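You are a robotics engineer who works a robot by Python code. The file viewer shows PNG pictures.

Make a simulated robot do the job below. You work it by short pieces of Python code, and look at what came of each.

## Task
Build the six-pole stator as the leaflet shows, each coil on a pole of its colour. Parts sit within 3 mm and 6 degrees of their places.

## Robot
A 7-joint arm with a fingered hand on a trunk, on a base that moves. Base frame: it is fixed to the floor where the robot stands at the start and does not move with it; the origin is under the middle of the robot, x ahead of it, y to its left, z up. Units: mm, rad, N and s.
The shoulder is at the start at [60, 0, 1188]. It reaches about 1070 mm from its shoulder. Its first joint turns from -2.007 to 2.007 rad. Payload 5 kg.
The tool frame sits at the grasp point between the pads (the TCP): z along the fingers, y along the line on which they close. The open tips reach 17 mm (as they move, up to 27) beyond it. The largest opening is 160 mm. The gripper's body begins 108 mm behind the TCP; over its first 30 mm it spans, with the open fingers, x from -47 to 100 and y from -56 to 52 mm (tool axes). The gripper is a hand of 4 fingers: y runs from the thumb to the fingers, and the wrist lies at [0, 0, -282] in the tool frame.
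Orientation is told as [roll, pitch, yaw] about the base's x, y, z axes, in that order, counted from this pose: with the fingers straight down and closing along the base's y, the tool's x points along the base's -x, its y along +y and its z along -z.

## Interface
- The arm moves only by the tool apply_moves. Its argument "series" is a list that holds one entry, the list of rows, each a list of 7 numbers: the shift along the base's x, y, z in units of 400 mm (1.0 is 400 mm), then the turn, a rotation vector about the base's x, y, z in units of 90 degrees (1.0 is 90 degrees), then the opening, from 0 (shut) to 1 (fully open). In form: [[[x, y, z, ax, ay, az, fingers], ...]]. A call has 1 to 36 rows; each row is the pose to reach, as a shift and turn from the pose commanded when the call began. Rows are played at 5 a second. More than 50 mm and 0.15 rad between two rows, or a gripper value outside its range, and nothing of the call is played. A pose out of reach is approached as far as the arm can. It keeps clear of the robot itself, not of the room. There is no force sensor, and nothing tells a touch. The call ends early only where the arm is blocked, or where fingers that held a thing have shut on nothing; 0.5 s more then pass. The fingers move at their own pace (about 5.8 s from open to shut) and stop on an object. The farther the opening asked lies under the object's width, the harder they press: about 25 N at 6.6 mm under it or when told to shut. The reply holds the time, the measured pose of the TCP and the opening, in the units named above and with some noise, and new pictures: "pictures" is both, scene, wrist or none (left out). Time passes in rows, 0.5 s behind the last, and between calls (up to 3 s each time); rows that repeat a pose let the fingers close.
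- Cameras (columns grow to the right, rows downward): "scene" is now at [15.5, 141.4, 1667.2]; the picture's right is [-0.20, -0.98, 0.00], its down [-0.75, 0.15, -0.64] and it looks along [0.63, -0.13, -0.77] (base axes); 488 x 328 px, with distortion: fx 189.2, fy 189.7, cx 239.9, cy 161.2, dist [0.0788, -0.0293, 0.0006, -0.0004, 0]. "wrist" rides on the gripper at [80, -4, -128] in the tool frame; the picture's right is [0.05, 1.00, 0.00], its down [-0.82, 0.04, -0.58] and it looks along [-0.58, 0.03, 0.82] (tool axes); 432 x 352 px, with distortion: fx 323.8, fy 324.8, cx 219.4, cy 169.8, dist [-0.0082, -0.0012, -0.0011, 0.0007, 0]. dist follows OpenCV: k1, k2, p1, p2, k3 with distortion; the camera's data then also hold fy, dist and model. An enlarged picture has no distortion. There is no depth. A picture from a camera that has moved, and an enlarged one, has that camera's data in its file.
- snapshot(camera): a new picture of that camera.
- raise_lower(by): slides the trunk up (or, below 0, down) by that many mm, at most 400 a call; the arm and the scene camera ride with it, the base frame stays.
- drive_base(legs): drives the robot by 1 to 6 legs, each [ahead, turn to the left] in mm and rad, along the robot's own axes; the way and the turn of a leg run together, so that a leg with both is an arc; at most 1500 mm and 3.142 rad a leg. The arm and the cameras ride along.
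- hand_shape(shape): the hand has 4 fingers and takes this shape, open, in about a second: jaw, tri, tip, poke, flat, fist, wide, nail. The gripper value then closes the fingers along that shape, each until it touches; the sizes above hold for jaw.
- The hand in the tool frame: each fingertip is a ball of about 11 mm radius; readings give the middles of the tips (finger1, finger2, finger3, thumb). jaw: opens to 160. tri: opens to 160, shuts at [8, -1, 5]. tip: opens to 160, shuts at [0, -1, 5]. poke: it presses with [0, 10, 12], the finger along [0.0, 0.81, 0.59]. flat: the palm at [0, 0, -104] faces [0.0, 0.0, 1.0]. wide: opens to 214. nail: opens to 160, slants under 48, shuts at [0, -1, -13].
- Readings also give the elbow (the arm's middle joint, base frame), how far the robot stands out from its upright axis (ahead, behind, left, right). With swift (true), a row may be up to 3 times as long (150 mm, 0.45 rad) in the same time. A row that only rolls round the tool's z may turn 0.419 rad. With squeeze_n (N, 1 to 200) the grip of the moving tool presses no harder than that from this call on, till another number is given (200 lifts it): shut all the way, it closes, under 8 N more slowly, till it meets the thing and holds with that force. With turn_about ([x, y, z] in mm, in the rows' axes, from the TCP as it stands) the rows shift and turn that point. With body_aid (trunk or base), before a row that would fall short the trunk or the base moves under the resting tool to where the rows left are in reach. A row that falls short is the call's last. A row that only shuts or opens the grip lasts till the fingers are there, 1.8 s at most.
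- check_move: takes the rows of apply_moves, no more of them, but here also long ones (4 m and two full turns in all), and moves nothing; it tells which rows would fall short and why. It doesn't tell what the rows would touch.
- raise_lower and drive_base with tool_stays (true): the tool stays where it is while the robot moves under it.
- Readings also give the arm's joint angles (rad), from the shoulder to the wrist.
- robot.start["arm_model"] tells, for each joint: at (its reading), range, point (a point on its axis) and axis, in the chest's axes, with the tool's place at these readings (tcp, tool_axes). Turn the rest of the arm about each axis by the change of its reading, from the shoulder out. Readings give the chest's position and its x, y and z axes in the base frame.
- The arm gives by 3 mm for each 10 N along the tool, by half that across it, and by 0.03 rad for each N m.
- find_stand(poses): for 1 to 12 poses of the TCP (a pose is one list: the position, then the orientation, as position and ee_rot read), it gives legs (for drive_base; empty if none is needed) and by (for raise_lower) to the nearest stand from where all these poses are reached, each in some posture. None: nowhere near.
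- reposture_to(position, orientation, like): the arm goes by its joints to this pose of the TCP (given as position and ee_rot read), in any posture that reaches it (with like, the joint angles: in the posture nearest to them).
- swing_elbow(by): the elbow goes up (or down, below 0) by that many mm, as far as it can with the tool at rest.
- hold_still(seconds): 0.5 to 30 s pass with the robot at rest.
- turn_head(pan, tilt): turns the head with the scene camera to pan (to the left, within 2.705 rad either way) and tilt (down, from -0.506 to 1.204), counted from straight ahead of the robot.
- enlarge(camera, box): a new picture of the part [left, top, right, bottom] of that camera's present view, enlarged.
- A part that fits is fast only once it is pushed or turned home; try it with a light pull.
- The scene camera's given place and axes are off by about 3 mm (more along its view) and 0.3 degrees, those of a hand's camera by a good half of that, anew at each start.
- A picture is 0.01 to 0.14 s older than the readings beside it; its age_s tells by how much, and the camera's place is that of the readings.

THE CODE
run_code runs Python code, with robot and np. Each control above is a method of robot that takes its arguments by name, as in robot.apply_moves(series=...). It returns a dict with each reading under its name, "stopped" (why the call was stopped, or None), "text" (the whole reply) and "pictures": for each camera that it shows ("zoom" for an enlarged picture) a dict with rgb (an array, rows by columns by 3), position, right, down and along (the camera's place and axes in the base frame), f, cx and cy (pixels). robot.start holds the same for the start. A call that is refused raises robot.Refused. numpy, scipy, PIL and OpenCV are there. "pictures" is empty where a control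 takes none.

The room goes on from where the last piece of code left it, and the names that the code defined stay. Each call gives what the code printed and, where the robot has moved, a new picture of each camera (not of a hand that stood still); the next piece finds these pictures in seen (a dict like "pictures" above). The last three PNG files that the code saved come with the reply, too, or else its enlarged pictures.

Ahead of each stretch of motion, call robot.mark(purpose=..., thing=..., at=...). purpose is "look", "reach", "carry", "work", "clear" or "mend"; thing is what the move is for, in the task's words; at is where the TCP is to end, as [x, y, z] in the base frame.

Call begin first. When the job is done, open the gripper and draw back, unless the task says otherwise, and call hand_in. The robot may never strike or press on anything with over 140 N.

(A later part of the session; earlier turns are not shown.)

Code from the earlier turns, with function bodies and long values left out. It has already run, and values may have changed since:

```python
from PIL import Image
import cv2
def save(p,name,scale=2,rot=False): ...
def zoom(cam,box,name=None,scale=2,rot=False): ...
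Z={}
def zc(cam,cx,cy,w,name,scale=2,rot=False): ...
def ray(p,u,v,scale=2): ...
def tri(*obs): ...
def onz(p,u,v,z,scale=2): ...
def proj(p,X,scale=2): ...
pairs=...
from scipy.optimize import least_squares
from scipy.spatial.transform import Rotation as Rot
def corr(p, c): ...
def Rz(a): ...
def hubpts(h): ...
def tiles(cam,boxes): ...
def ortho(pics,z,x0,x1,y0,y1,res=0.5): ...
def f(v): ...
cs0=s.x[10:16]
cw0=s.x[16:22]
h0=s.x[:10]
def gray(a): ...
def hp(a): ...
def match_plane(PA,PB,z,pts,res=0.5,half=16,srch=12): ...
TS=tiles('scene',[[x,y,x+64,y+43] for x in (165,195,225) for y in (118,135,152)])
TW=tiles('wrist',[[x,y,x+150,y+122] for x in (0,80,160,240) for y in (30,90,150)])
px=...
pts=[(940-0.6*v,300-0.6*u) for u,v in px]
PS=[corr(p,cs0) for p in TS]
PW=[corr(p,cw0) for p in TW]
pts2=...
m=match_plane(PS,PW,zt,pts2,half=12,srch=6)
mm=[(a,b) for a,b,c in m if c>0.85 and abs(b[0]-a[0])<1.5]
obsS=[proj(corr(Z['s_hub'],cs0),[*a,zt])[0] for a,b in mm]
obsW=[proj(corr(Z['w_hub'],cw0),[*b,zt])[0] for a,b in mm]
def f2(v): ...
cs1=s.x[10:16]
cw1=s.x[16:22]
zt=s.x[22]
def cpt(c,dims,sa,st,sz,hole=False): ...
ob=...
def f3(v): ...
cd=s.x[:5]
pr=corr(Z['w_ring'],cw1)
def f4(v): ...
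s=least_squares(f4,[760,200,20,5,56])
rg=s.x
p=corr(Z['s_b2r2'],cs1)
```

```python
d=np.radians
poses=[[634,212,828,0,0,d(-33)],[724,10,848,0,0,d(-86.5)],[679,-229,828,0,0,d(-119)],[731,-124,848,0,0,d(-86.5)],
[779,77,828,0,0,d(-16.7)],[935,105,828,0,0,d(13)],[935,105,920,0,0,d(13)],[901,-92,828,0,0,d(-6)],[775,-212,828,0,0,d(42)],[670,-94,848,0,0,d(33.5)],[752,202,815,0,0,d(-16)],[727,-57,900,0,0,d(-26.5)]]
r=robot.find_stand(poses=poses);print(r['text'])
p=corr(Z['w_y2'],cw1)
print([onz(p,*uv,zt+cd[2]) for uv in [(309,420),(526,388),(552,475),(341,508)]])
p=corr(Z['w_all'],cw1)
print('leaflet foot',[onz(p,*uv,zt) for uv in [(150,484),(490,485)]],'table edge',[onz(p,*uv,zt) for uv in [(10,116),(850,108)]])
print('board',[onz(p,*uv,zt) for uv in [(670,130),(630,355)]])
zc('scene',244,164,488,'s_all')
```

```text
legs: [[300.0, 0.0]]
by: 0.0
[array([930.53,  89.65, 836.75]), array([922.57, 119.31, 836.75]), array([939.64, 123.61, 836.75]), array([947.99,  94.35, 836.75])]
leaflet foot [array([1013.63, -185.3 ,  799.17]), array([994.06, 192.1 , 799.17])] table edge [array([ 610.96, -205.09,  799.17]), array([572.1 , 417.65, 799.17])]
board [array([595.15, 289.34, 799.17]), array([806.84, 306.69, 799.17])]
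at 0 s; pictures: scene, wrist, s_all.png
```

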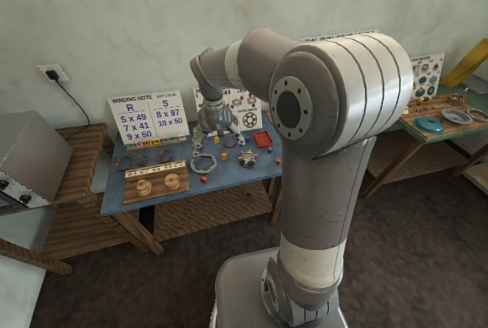

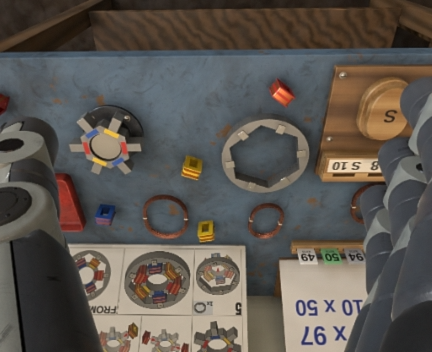

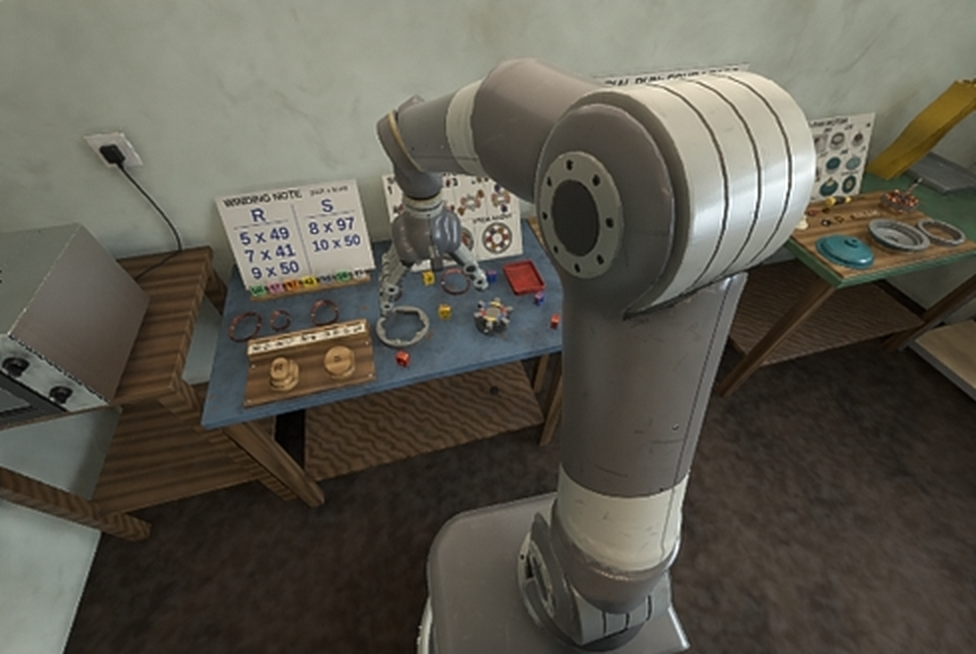

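```python
p=corr(Z['s_all'],cs1)
for z in (0,200,300,400,600,900,1000): print(z,[onz(p,*uv,z)[:2] for uv in [(470,511),(550,494),(428,570),(420,645)]],'shelf',[onz(p,*uv,z)[:2] for uv in [(307,480),(540,420)]])
print('legs',[onz(p,*uv,0)[:2] for uv in [(318,505),(545,445),(722,397)]])
am=robot.start['arm_model']
def fk(q):
    T=np.eye(4)
    for a,pt,ax,qq in zip(am['at'],am['point'],am['axis'],q):
        R=Rot.from_rotvec(np.array(ax)/np.linalg.norm(ax)*(qq-a)).as_matrix();M=np.eye(4);M[:3,:3]=R;M[:3,3]=np.array(pt)-R@np.array(pt);T=T@M
    return T[:3,:3]@np.array(am['tcp'])+T[:3,3],T[:3,:3]@np.array(am['tool_axes']).T
R0=np.diag([-1.,1,-1])
def rowto(pos,yaw,g,frm=(532.3,114.6,1154.8)):
    return list((np.array(pos)-frm)/400)+[0,0,yaw/90,g]
for D in (150,200):
    rows=[rowto([q[0]-D,q[1],q[2]],np.degrees(q[5]),0.4) for q in poses]
    print(D,robot.check_move(series=[rows])['text'])
```

```text
0 [array([438.29,  74.64]), array([ 436.28, -260.46]), array([271.96, 263.55]), array([ 66.87, 314.99])] shelf [array([693.31, 721.88]), array([ 759.99, -320.13])]
200 [array([387.99,  82.72]), array([ 386.23, -212.25]), array([241.59, 249.01]), array([ 61.05, 294.29])] shelf [array([612.48, 652.46]), array([ 671.17, -264.77])]
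300 [array([362.85,  86.76]), array([ 361.2 , -188.15]), array([226.4 , 241.74]), array([ 58.14, 283.94])] shelf [array([572.06, 617.74]), array([ 626.76, -237.09])]
400 [array([337.7 ,  90.81]), array([ 336.17, -164.04]), array([211.21, 234.47]), array([ 55.23, 273.59])] shelf [array([531.64, 583.03]), array([ 582.35, -209.42])]
600 [array([287.4 ,  98.89]), array([ 286.12, -115.83]), array([180.83, 219.93]), array([ 49.41, 252.89])] shelf [array([450.81, 513.61]), array([ 493.53, -154.06])]
900 [array([211.96, 111.01]), array([211.03, -43.52]), array([135.26, 198.12]), array([ 40.68, 221.84])] shelf [array([329.56, 409.47]), array([360.3 , -71.03])]
1000 [array([186.81, 115.05]), array([186.  , -19.42]), array([120.07, 190.85]), array([ 37.78, 211.49])] shelf [array([289.14, 374.76]), array([315.89, -43.35])]
legs [array([582.72, 670.99]), array([ 639.94, -305.37]), array([  699.89, -1229.9 ])]
150 every row is in reach
fingertips at the last pose, as now bent (base frame): [[591.0, 37.0, 892.0], [617.0, 24.0, 892.0], [644.0, 11.0, 892.0], [536.0, -139.0, 895.0]]
200 every row is in reach
fingertips at the last pose, as now bent (base frame): [[541.0, 37.0, 892.0], [567.0, 24.0, 892.0], [594.0, 11.0, 892.0], [486.0, -139.0, 895.0]]
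at 0 s; pictures: scene, wrist
```

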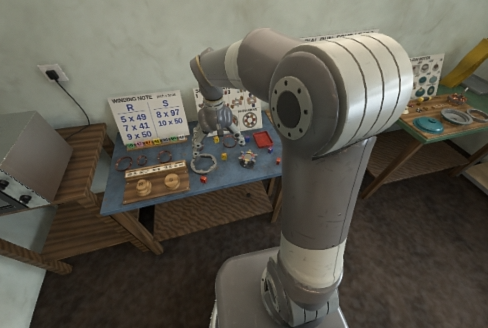

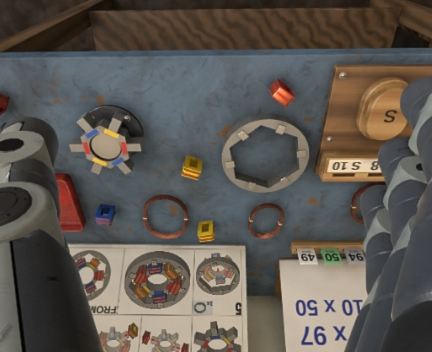

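```python
robot.mark(purpose='reach',thing='first red coil',at=[634,212,828])
r=robot.drive_base(legs=[[170,0]]);print(r['text'])
r=robot.hand_shape(shape='tip');print(r['text'])
```

```text
clock: 1.7
position: [705.9, 117.5, 1154.2]
ee_rot: [0.001, -0.001, 0.004]
finger_gap: 160.1
shape: jaw
fingertips: [[30.0, 89.7, 7.5], [-0.8, 90.6, 6.5], [-30.1, 89.2, 6.6], [-0.4, -92.2, 4.1]]
joint angles: [-0.058, 0.192, 0.204, 1.803, -0.426, 1.358, -1.679]
elbow: [343.0, 18.1, 1559.9]
trunk travel left (down, up): [-797.0, 193.0]
robot x, y, heading: [174.8, 1.2, 0.003]
stands out: [586.0, 302.0, 345.0, 345.0]
chest position: [174.4, 0.0, 1187.5]
chest axes: [[1.0, 0.0031, -0.0006], [-0.0031, 1.0, -0.0001], [0.0006, 0.0001, 1.0]]
head pan, tilt: [-0.201, 0.871]
clock: 2.6
position: [705.0, 116.2, 1153.6]
ee_rot: [0.001, -0.001, 0.004]
finger_gap: 160.1
shape: tip
fingertips: [[30.1, 118.1, -10.1], [-0.8, 90.6, 6.5], [-29.6, 119.2, -10.4], [0.7, -93.0, 3.7]]
joint angles: [-0.058, 0.192, 0.204, 1.803, -0.426, 1.358, -1.679]
elbow: [345.5, 13.5, 1562.2]
trunk travel left (down, up): [-797.0, 193.0]
robot x, y, heading: [174.6, 1.2, 0.003]
stands out: [585.0, 302.0, 345.0, 345.0]
chest position: [173.3, 0.4, 1187.6]
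chest axes: [[1.0, 0.003, 0.0], [-0.003, 1.0, -0.0001], [0.0, 0.0001, 1.0]]
head pan, tilt: [-0.201, 0.871]
at 3 s; pictures: scene, wrist
```

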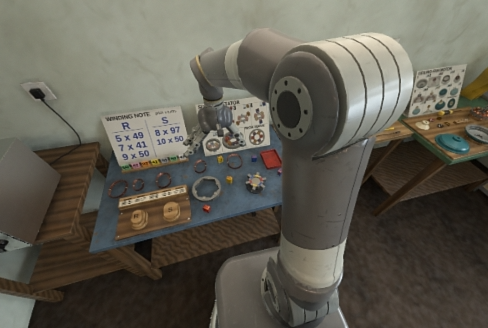

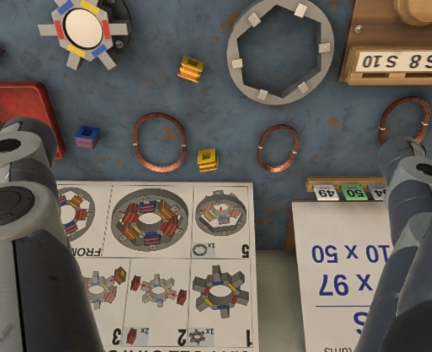

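```python
zc('wrist',155,268,205,'w_leaf',2.5,True)
zc('wrist',190,305,115,'w_leaf2',2,True)
zc('wrist',84,45,110,'w_hub2')
for i in range(4):
    r=robot.snapshot(camera='wrist');p=r['pictures']['wrist'];print(list(r.keys()) if i==0 else '',p['position'],p['along']*1000,p['right']*1000,r.get('clock'))
print(Z['w_hub2']['position'],seen['wrist']['position'])
```

```text
['stopped', 'text', 'taken', 'pictures'] [ 624.9  113.2 1283.1] [ 576.7   28.4 -816.4] [-53.4 998.6  -3. ] None
 [ 624.9  113.2 1283.1] [ 576.7   28.4 -816.4] [-53.4 998.6  -3. ] None
 [ 624.9  113.2 1283.1] [ 576.7   28.4 -816.4] [-53.4 998.6  -3. ] None
 [ 624.9  113.2 1283.1] [ 576.7   28.4 -816.4] [-53.4 998.6  -3. ] None
[ 624.9  113.2 1283.1] [ 624.9  113.2 1283.1]
at 3 s; pictures: w_leaf.png, w_leaf2.png, w_hub2.png
```

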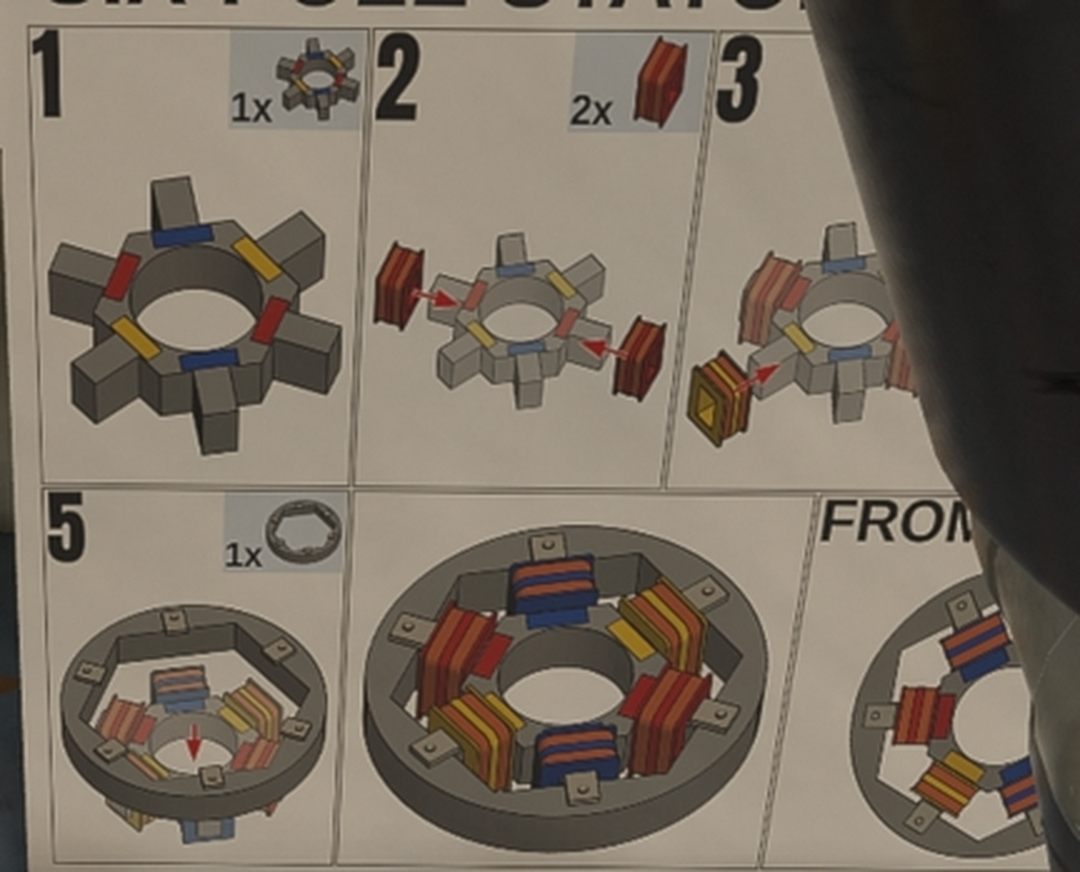

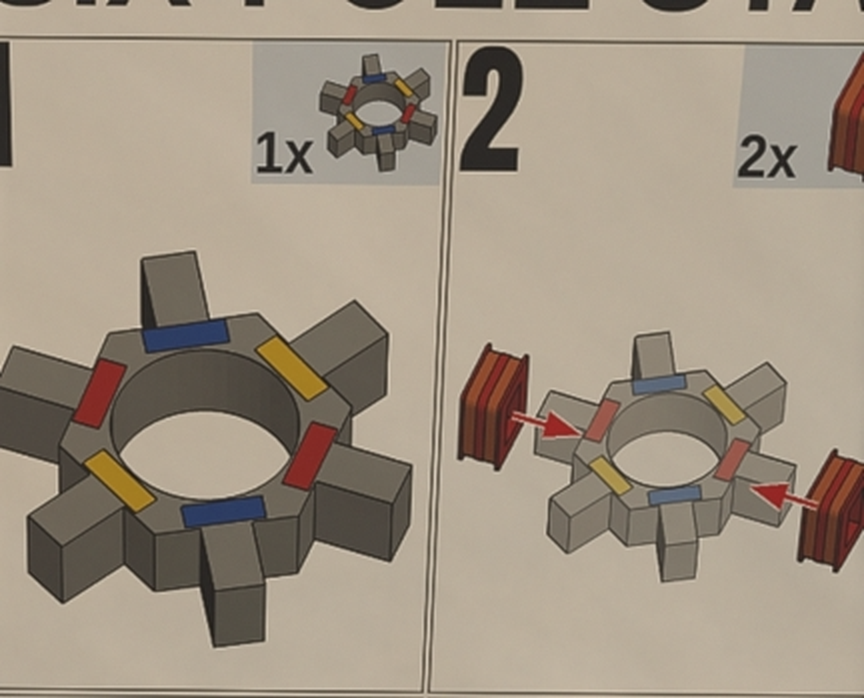

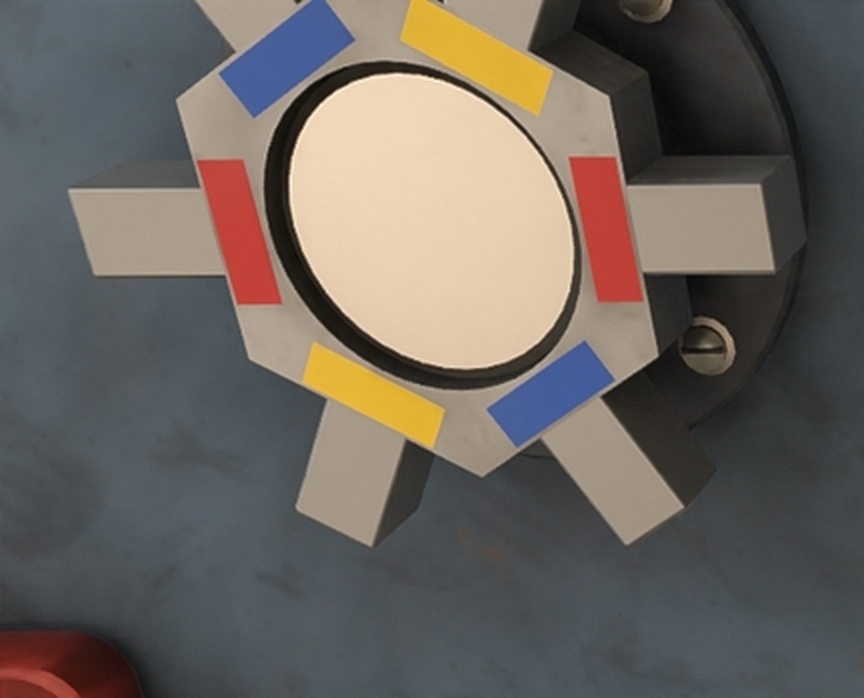

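```python
from scipy.ndimage import map_coordinates
def box_hs(c,half,R=np.eye(3)):
    N=np.vstack([R.T,-R.T]);return N,N@np.array(c,float)+np.r_[half,half]
def xf_hs(hs,R,t):
    N=hs[0]@R.T;return N,hs[1]+N@t
def occluded(Pn,o,solids,eps=0.12):
    D=o-Pn;occ=np.zeros(len(Pn),bool)
    for sd in solids:
        if isinstance(sd[0],str):   # ('s',centre,radius)
            L=np.linalg.norm(D,axis=1);U=D/L[:,None];t=np.clip(((sd[1]-Pn)*U).sum(1),0,L)
            occ|=np.linalg.norm(Pn+U*t[:,None]-sd[1],axis=1)<sd[2];continue
        N,b=sd;num=(b-eps)-Pn@N.T;den=D@N.T
        with np.errstate(divide='ignore',invalid='ignore'): t=num/den
        t1=np.where(den>1e-9,t,np.inf).min(1);t0=np.where(den<-1e-9,t,-np.inf).max(1)
        par=((np.abs(den)<=1e-9)&(num<0)).any(1)
        occ|=(np.maximum(t0,0)<np.minimum(t1,1))&~par
    return occ
def samp(segs):
    Pn=[];T=[]
    for a,b,n in segs:
        a=np.array(a,float);b=np.array(b,float)
        for t in (np.arange(n)+1)/(n+1): Pn.append(a+(b-a)*t);T.append((b-a)/np.linalg.norm(b-a))
    return np.array(Pn),np.array(T)
def hub_model(D):
    Rt,w,hp_,ap,mw,mi,mz,mo=D;segs=[];sol=[];s=ap*np.tan(np.pi/6);e=[]
    for sg in(-1,1):
        e+=[((ap,sg*w/2,0),(Rt,sg*w/2,0),10),((ap,sg*w/2,-hp_),(Rt,sg*w/2,-hp_),6),((Rt,sg*w/2,0),(Rt,sg*w/2,-hp_),8),
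            ((ap,sg*mw/2,0),(ap,sg*s,0),4),((mi,sg*mw/2,mz),(mo,sg*mw/2,mz),4)]
    e+=[((Rt,-w/2,0),(Rt,w/2,0),8),((Rt,-w/2,-hp_),(Rt,w/2,-hp_),6),((mi,-mw/2,mz),(mi,mw/2,mz),10),((mo,-mw/2,mz),(mo,mw/2,mz),8)]
    p0,t0=samp(e);Pn=np.vstack([p0@Rz(60*k).T for k in range(6)]);T=np.vstack([t0@Rz(60*k).T for k in range(6)])
    for k in range(3): sol.append(box_hs([0,0,-hp_/2],[Rt,w/2,hp_/2],Rz(60*k)))
    N=np.array([Rz(60*k)[:,0] for k in range(6)]+[[0,0,1],[0,0,-1]]);sol.append((N,np.r_[[ap]*6,0,hp_]))
    return Pn,T,sol
def coil_model(D):
    T_,W,H,hw,hh,ft=D;e=[];c=1.5
    for sa in(-1,1):
        x=sa*T_/2;xi=sa*(T_/2-ft)
        for sg in(-1,1):
            e+=[((x,sg*W/2,-H/2+c),(x,sg*W/2,H/2-c),14),((x,-W/2+c,sg*H/2),(x,W/2-c,sg*H/2),14),
                ((xi,sg*W/2,-H/2+c),(xi,sg*W/2,H/2-c),6),((xi,-W/2+c,sg*H/2),(xi,W/2-c,sg*H/2),8),
                ((x,sg*hw/2,-hh/2),(x,sg*hw/2,hh/2),12),((x,-hw/2,sg*hh/2),(x,hw/2,sg*hh/2),10)]
    Pn,T=samp(e);sol=[]
    for (cx,hx,ins) in[(-(T_-ft)/2,ft/2,0),((T_-ft)/2,ft/2,0),(0,T_/2,0.8)]:
        for sg in(-1,1):
            sol.append(box_hs([cx,sg*(W/2-ins+hw/2)/2,0],[hx,(W/2-ins-hw/2)/2,H/2-ins]))
            sol.append(box_hs([cx,0,sg*(H/2-ins+hh/2)/2],[hx,W/2-ins,(H/2-ins-hh/2)/2]))
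    return Pn,T,sol
def pose_R(v): return Rz(v[5])@Rot.from_rotvec(np.radians([v[3],v[4],0])).as_matrix()
def find_edges(p,Pw,Tw,win,thr=3.0):
    if '_f' not in p: p['_f']=cv2.GaussianBlur(p['rgb'].astype(np.float32),(0,0),0.7)
    im=p['_f'];H,W=im.shape[:2]
    uv=proj(p,Pw,1);t=proj(p,Pw+Tw*0.2,1)-uv;t/=np.linalg.norm(t,axis=1)[:,None]+1e-9;n=np.stack([-t[:,1],t[:,0]],1)
    ss=np.arange(-win-1,win+1.01,0.25);prof=0
    for o in(-1.5,0,1.5):
        Q=uv[:,None,:]+n[:,None,:]*ss[None,:,None]+t[:,None,:]*o
        prof=prof+np.stack([map_coordinates(im[...,c],[Q[...,1],Q[...,0]],order=1,mode='nearest') for c in range(3)],-1)/3
    g=np.linalg.norm(prof[:,4:]-prof[:,:-4],axis=2);s2=ss[2:-2]
    loc=np.zeros_like(g);loc[:,1:-1]=np.where((g[:,1:-1]>=g[:,2:])&(g[:,1:-1]>=g[:,:-2])&(g[:,1:-1]>thr),np.sqrt(g[:,1:-1]),0)
    sc=loc*np.exp(-0.5*(s2/(win*0.8))**2);j=sc.argmax(1).clip(2,len(s2)-3);i=np.arange(len(j))
    den=g[i,j-2]-2*g[i,j]+g[i,j+2];off=np.clip(0.25*(g[i,j-2]-g[i,j+2])/np.where(np.abs(den)<1e-6,-1,den),-.3,.3)
    ok=(sc[i,j]>0)&(uv[:,0]>3)&(uv[:,0]<W-4)&(uv[:,1]>3)&(uv[:,1]<H-4)
    return uv+n*(s2[j]+off)[:,None],n,ok
def fit(model,D,v,pics,free=(0,1,5),fd=(),wins=(10,6,3,2,2),occ=(),show=None,prior=None,verbose=True):
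    v=np.array(v,float);D=np.array(D,float);free=list(free);fd=list(fd);v0=v.copy()
    for win in wins:
        Pm,Tm,sol=model(D);R=pose_R(v);Pw=Pm@R.T+v[:3];Tw=Tm@R.T;S=[xf_hs(h,R,v[:3]) for h in sol]+list(occ);O=[]
        for p in pics:
            vis=~occluded(Pw,np.array(p['position']),S);q,n,ok=find_edges(p,Pw,Tw,win);ok&=vis;O.append((p,q[ok],n[ok],ok,vis))
        def res(x):
            vv=v.copy();vv[free]=x[:len(free)];PP=Pm
            if fd: DD=D.copy();DD[fd]=x[len(free):];PP=model(DD)[0]
            W_=PP@pose_R(vv).T+vv[:3]
            r=[((proj(p,W_[ok],1)-q)*n).sum(1) for p,q,n,ok,_ in O if ok.any()]
            return np.concatenate(r+[(vv-v0)[free]*0.01])
        s=least_squares(res,np.r_[v[free],D[fd]],loss='cauchy',f_scale=max(0.4,win/5),x_scale=1.0,diff_step=None)
        v[free]=s.x[:len(free)];D[fd]=s.x[len(free):]
    if verbose: print('fit',v,('dims',D) if fd else '','n',len(s.fun),'of',sum(o[4].sum() for o in O),'med',round(float(np.median(np.abs(s.fun))),2))
    if show:
        Pw=model(D)[0]@pose_R(v).T+v[:3];ims=[]
        for p,q,n,ok,vis in O:
            im=cv2.resize(p['rgb'],None,fx=2,fy=2,interpolation=cv2.INTER_CUBIC)
            for u in proj(p,Pw[vis],2):
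                if np.all(np.abs(u)<5000): cv2.circle(im,(int(u[0]*16),int(u[1]*16)),22,(0,255,0),-1,cv2.LINE_AA,4)
            ims.append(im)
        h=max(i.shape[0] for i in ims);Image.fromarray(np.hstack([np.pad(i,((0,h-i.shape[0]),(0,0),(0,0))) for i in ims[:2]])).save(show)
    return (v,D) if fd else v
HD=np.array([55.7,13,21,34,21,27,0.2,34]);CD=np.array([18.2,30,37.6,14.6,22.5,1.3])
cw=cw1.copy()
hv,HD=fit(hub_model,HD,[727.2,-57,848.85,0,0,-26.5],[corr(Z['w_hub'],cw)],free=(0,1,5),fd=(0,1,2,3,4,5,7),wins=(4,3,2,2))
hv2=fit(hub_model,HD,hv,[corr(Z['w_hub2'],cw)],free=(0,1,5),wins=(14,10,6,3,2))
hv3,HD3=fit(hub_model,HD,hv,[corr(Z['w_hub'],cw),corr(Z['w_hub2'],cw)],free=(0,1,2,5),fd=(0,1,2,3,4,5,7),wins=(10,8,8,6),show='a.png')
```

```text
fit [727.47 -57.27 848.85   0.     0.   -26.4 ] ('dims', array([56.02, 13.72, 21.68, 34.24, 22.11, 26.01,  0.2 , 33.53])) n 486 of 488 med 0.29
fit [725.79 -57.62 848.85   0.     0.   -26.39]  n 375 of 478 med 0.19
fit [724.73 -55.79 853.04   0.     0.   -26.46] ('dims', array([55.36, 13.33, 21.75, 33.92, 21.86, 23.93,  0.2 , 33.26])) n 862 of 966 med 0.49
at 3 s; pictures: a.png
```

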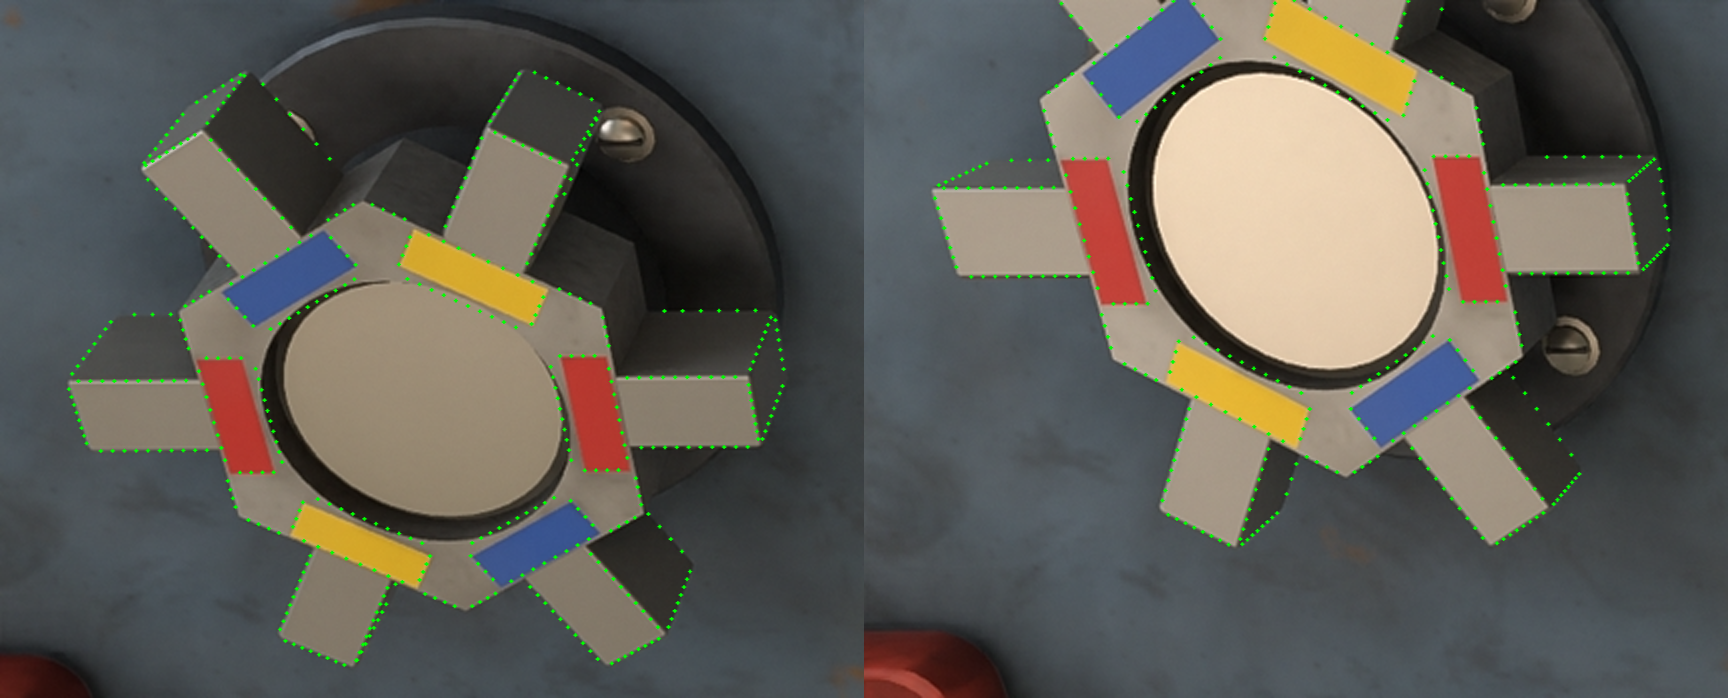

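```python
zt=801.5
zc('scene',185,205,70,'s_board')
zc('scene',262,175,70,'s_right')
TS2=tiles('scene',[[x,y,x+81,y+54] for x in (145,195,240) for y in (140,165,190)])
save(ortho([corr(p,cs1) for p in TS2],zt,560,1040,-300,460,0.6),'os.png',1)
```

```text
at 3 s; pictures: s_board.png, s_right.png, os.png
```

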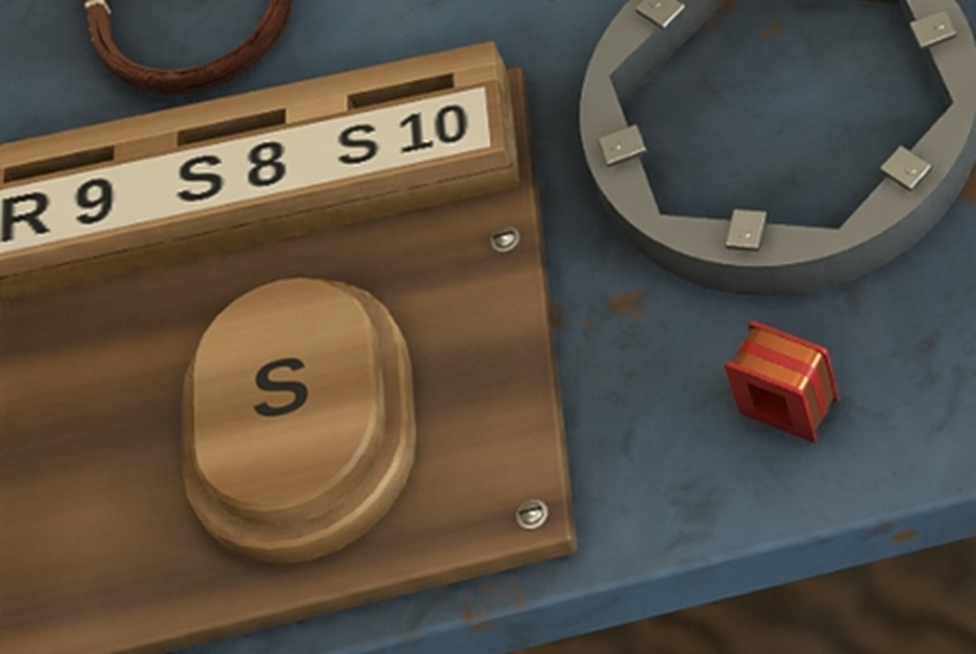

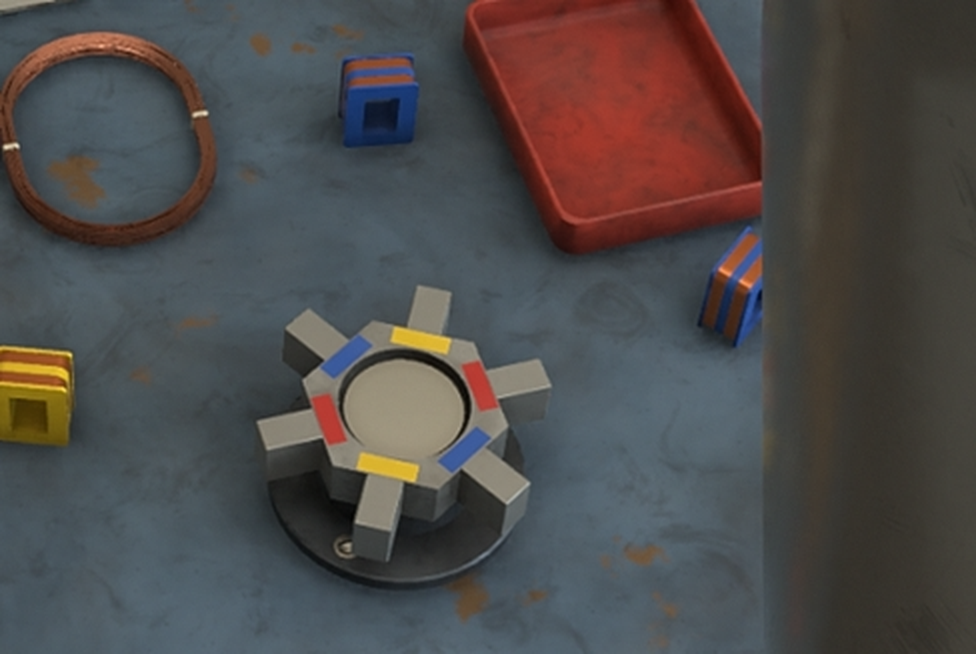

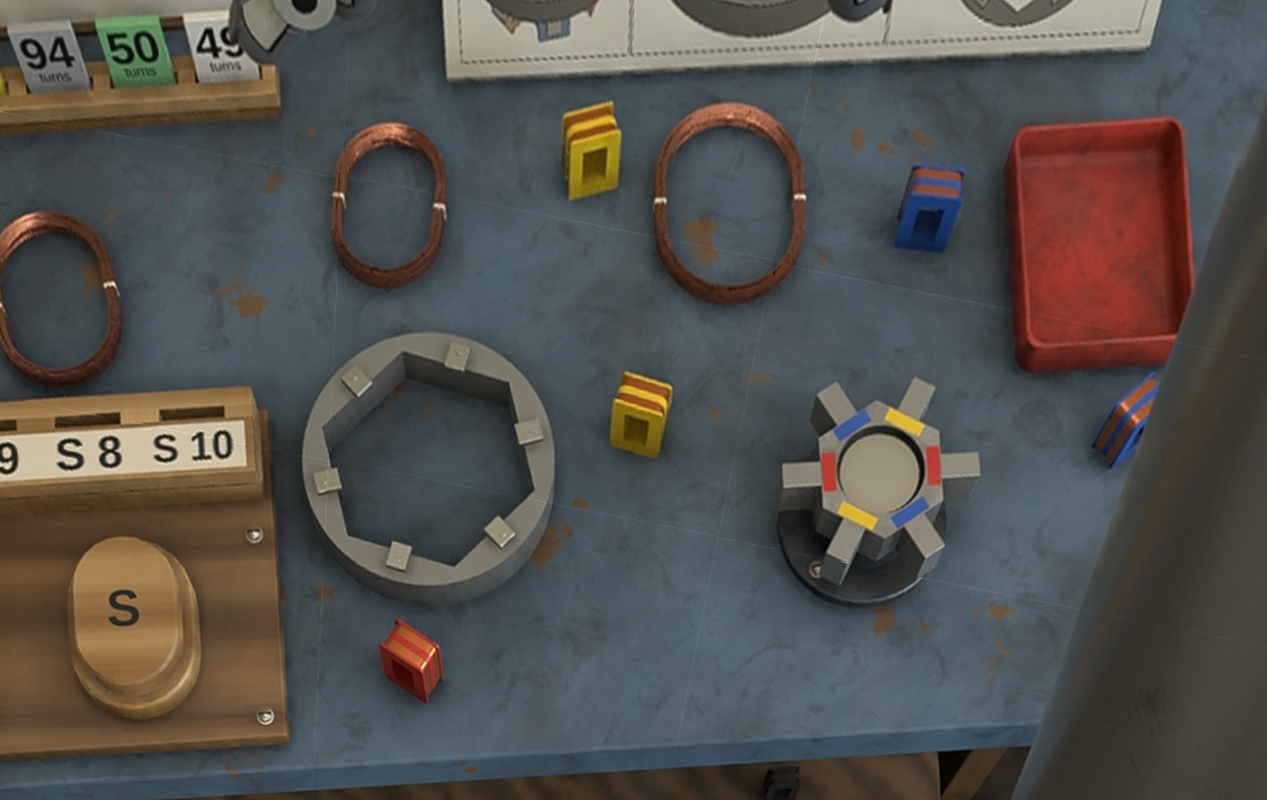

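```python
def toolR(yaw,tilt=0,roll=0):
    # tilt: turn about the hand's level y axis (deg); roll: about the level x axis
    return Rz(yaw)@Rot.from_rotvec(np.radians([roll,0,0])).as_matrix()@Rot.from_rotvec(np.radians([0,tilt,0])).as_matrix()@R0
cmd={'p':np.array([705.5,116.8,1154.0]),'R':toolR(np.degrees(0.004)),'g':1.0}
LOG=[]
def play(poses,**kw):
    global last
    rows=[]
    for p,R,g in poses:
        rows.append([float(x) for x in list((np.array(p)-cmd['p'])/400)+list(Rot.from_matrix(R@cmd['R'].T).as_rotvec()/(np.pi/2))+[g]])
    r=robot.apply_moves(series=[rows],**kw);last=r
    cmd['p'],cmd['R'],cmd['g']=np.array(poses[-1][0],float),poses[-1][1],poses[-1][2]
    Rm=Rot.from_euler('xyz',r['ee_rot']).as_matrix()@R0
    dp=np.array(r['position'])-cmd['p'];dr=np.degrees(Rot.from_matrix(Rm@cmd['R'].T).as_rotvec())
    LOG.append((cmd['p'].copy(),cmd['R'].copy(),dp,dr))
    print('rows',len(rows),'t',r['clock'],'stopped',r['stopped'],'pos',r['position'],'err',dp,dr,'gap',r['finger_gap'],'\n tips',r['fingertips'],'q',r['joint angles'],'trunk',r['trunk travel left (down, up)'])
    if r['stopped']: print(r['text'])
    return r
def path(pts,R1=None,g=None,step=40,rstep=0.125,nmin=2,rad=35,rspan=(0,1),start=None):
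    # polyline with rounded corners, eased at both ends
    p0,Rs,g0=start if start else (cmd['p'],cmd['R'],cmd['g'])
    W=[np.array(p0,float)]+[np.array(p,float) for p in pts];Q=[W[0]]
    for i in range(1,len(W)-1):
        a,b,c=W[i-1],W[i],W[i+1];la=np.linalg.norm(a-b);lc=np.linalg.norm(c-b)
        A=b+(a-b)/la*min(rad,la*(0.7 if i==1 else .5));C=b+(c-b)/lc*min(rad,lc*(0.7 if i==len(W)-2 else .5))
        for t in np.linspace(0,1,12): Q.append((1-t)**2*A+2*t*(1-t)*b+t*t*C)
    Q.append(W[-1]);Q=np.array(Q);s=np.r_[0,np.cumsum(np.linalg.norm(np.diff(Q,axis=0),axis=1)+1e-9)]
    R1=Rs if R1 is None else R1;rv=Rot.from_matrix(R1@Rs.T).as_rotvec();g=g0 if g is None else g
    n=nmin
    while True:
        t=np.arange(n+1)/n;u=0.8*(0.5-0.5*np.cos(np.pi*t))+0.2*t;w=np.clip((u-rspan[0])/(rspan[1]-rspan[0]),0,1)
        if np.diff(u).max()*s[-1]<=step and np.diff(w).max()*np.linalg.norm(rv)<=rstep: break
        n+=1
    return [(np.array([np.interp(ui*s[-1],s,Q[:,k]) for k in range(3)]),Rot.from_rotvec(rv*wi).as_matrix()@Rs,g) for ui,wi in zip(u[1:],w[1:])]
r1=fit(coil_model,CD,[634,211.5,zt+18.8,0,0,-33],[corr(Z['w_r1'],cw)])
zc('scene',250,232,30,'s_under')
robot.mark(purpose='reach',thing='first red coil',at=[float(r1[0]),float(r1[1]),832])
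r=play(path([[r1[0],r1[1],960],[r1[0],r1[1],885]],toolR(r1[5]),54/160,nmin=16,rad=70))
```

```text
fit [633.59 211.23 820.3    0.     0.   -33.19]  n 150 of 156 med 0.14
rows 16 t 6.2 stopped None pos [633.0, 210.6, 885.3] err [-0.59 -0.63  0.3 ] [-0.14  0.09 -0.1 ] gap 55.0 
 tips [[30.9, 123.0, -13.8], [-0.1, 37.1, 5.8], [-30.2, 122.7, -13.8], [-0.2, -39.6, 3.9]] q [-0.374, 0.553, 0.124, 2.112, -0.29, 0.565, -0.522] trunk [-797.0, 193.0]
at 6 s; pictures: scene, wrist, s_under.png
```

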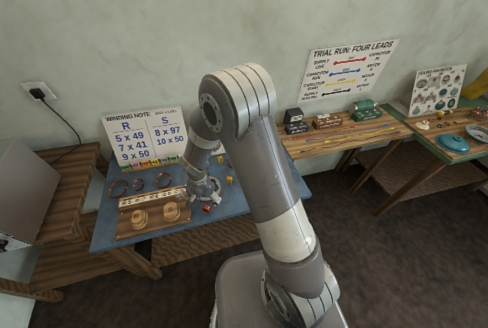

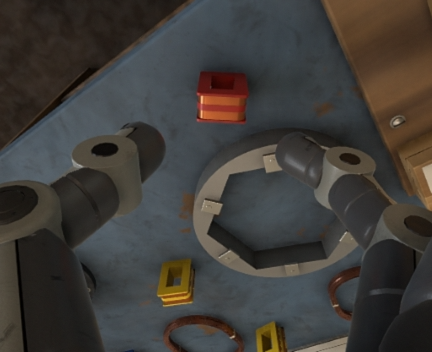

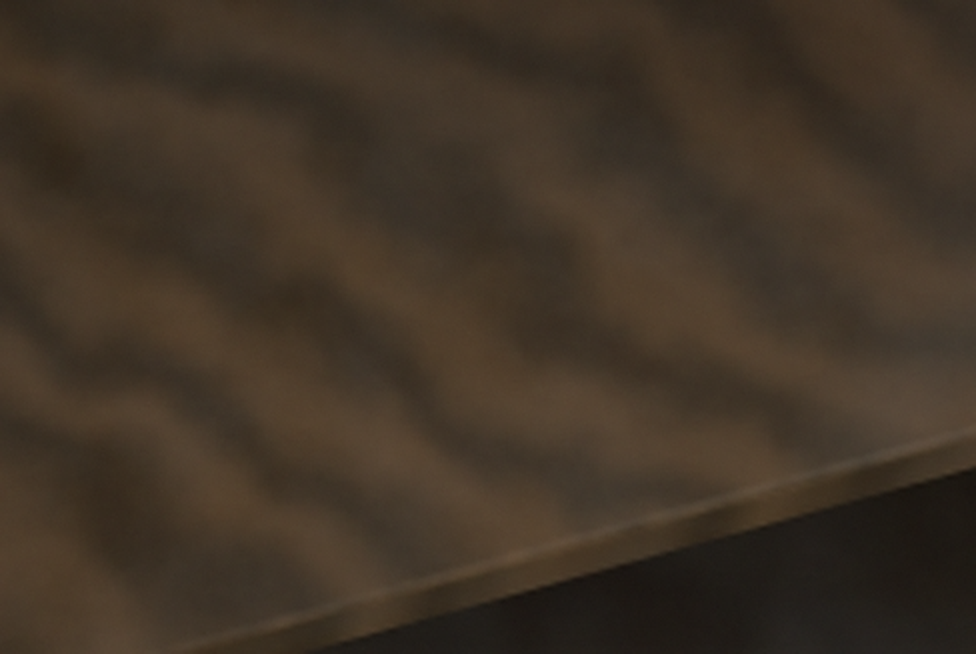

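```python
def cam_now(cam='wrist'):
    return robot.snapshot(camera=cam)['pictures'][cam]
def look(X,rad,cam='wrist',name=None,base=None):
    p=base or cam_now(cam);W,H=(488,328) if cam=='scene' else (432,352)
    u,v=proj(p,X,1)[0];dist=(np.array(X)-p['position'])@p['along'];h=min(H,max(2*rad*p['f']/dist,H/6));w=h*W/H
    u=np.clip(u,w/2,W-w/2);v=np.clip(v,h/2,H-h/2)
    q=zoom(cam,[float(u-w/2),float(v-h/2),float(u+w/2),float(v+h/2)],name and name+'.png')
    q['view']=len(LOG)
    if name: Z[name]=q
    return q
def ring_model(D):
    Ro,ap,H,tw,ti,to,tz=D;s=ap*np.tan(np.pi/6);e=[]
    for sg in(-1,1):
        e+=[((ap,sg*(tw/2+2),0),(ap,sg*s,0),8),((ti,sg*tw/2,tz),(to,sg*tw/2,tz),4)]
    e+=[((ap,-s,-H),(ap,s,-H),10),((ti,-tw/2,tz),(ti,tw/2,tz),4),((to,-tw/2,tz),(to,tw/2,tz),4)]
    p0,t0=samp(e);a=np.radians(np.arange(0,60,4.))
    p0=np.vstack([p0,np.c_[Ro*np.cos(a),Ro*np.sin(a),0*a]]);t0=np.vstack([t0,np.c_[-np.sin(a),np.cos(a),0*a]])
    Pn=np.vstack([p0@Rz(60*k).T for k in range(6)]);T=np.vstack([t0@Rz(60*k).T for k in range(6)]);sol=[]
    for k in range(6):
        R=Rz(60*k);sol.append(box_hs(R@[ap+4.5,0,-H/2],[4.5,s+1,H/2],R));sol.append(box_hs(R@[(ap+Ro)/2-1,0,-H/2],[(Ro-ap)/2-1,16,H/2],R));sol.append(box_hs(R@[(ti+to)/2,0,tz/2],[(to-ti)/2,tw/2,tz/2],R))
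    return Pn,T,sol
RD=np.array([73.7,56.1,21.6,11.5,53.4,67.6,1.5])
look(r1[:3],28,name='w_r1b');look([751,202,zt+20],85,name='w_ringb');look([778,77,zt+19],35,name='w_y1b')
rv,RD=fit(ring_model,RD,[750.5,201.7,zt+21.6,0,0,-16.3],[corr(Z['w_ring'],cw)],fd=(0,1,3,4,5),wins=(5,3,2,2))
fit(ring_model,RD,rv,[corr(Z['w_ringb'],cw)],free=(0,1,2,5),show='b.png')
r1b,CD2=fit(coil_model,CD,r1,[corr(Z['w_r1b'],cw)],free=(0,1,5),fd=(0,1,2,3,4,5),wins=(8,5,3,2,2),show='a.png')
fit(coil_model,CD2,r1,[corr(Z['w_r1'],cw),corr(Z['w_r1b'],cw)],free=(0,1,2,5),wins=(8,6,6))
look(cmd['p']+[0,0,20],110,'scene','s_hand')
```

```text
fit [750.53 201.39 823.1    0.     0.   -16.44] ('dims', array([73.7 , 56.18, 21.6 , 11.14, 53.37, 67.61,  1.5 ])) n 317 of 317 med 0.1
fit [750.58 200.98 820.76   0.     0.   -16.1 ]  n 237 of 312 med 0.14
fit [632.9  211.16 820.3    0.     0.   -33.07] ('dims', array([17.8 , 29.59, 37.26, 14.36, 22.15,  1.54])) n 135 of 134 med 0.09
fit [633.18 211.05 819.71   0.     0.   -33.  ]  n 292 of 290 med 0.62
at 6 s; pictures: b.png, a.png, s_hand.png
```

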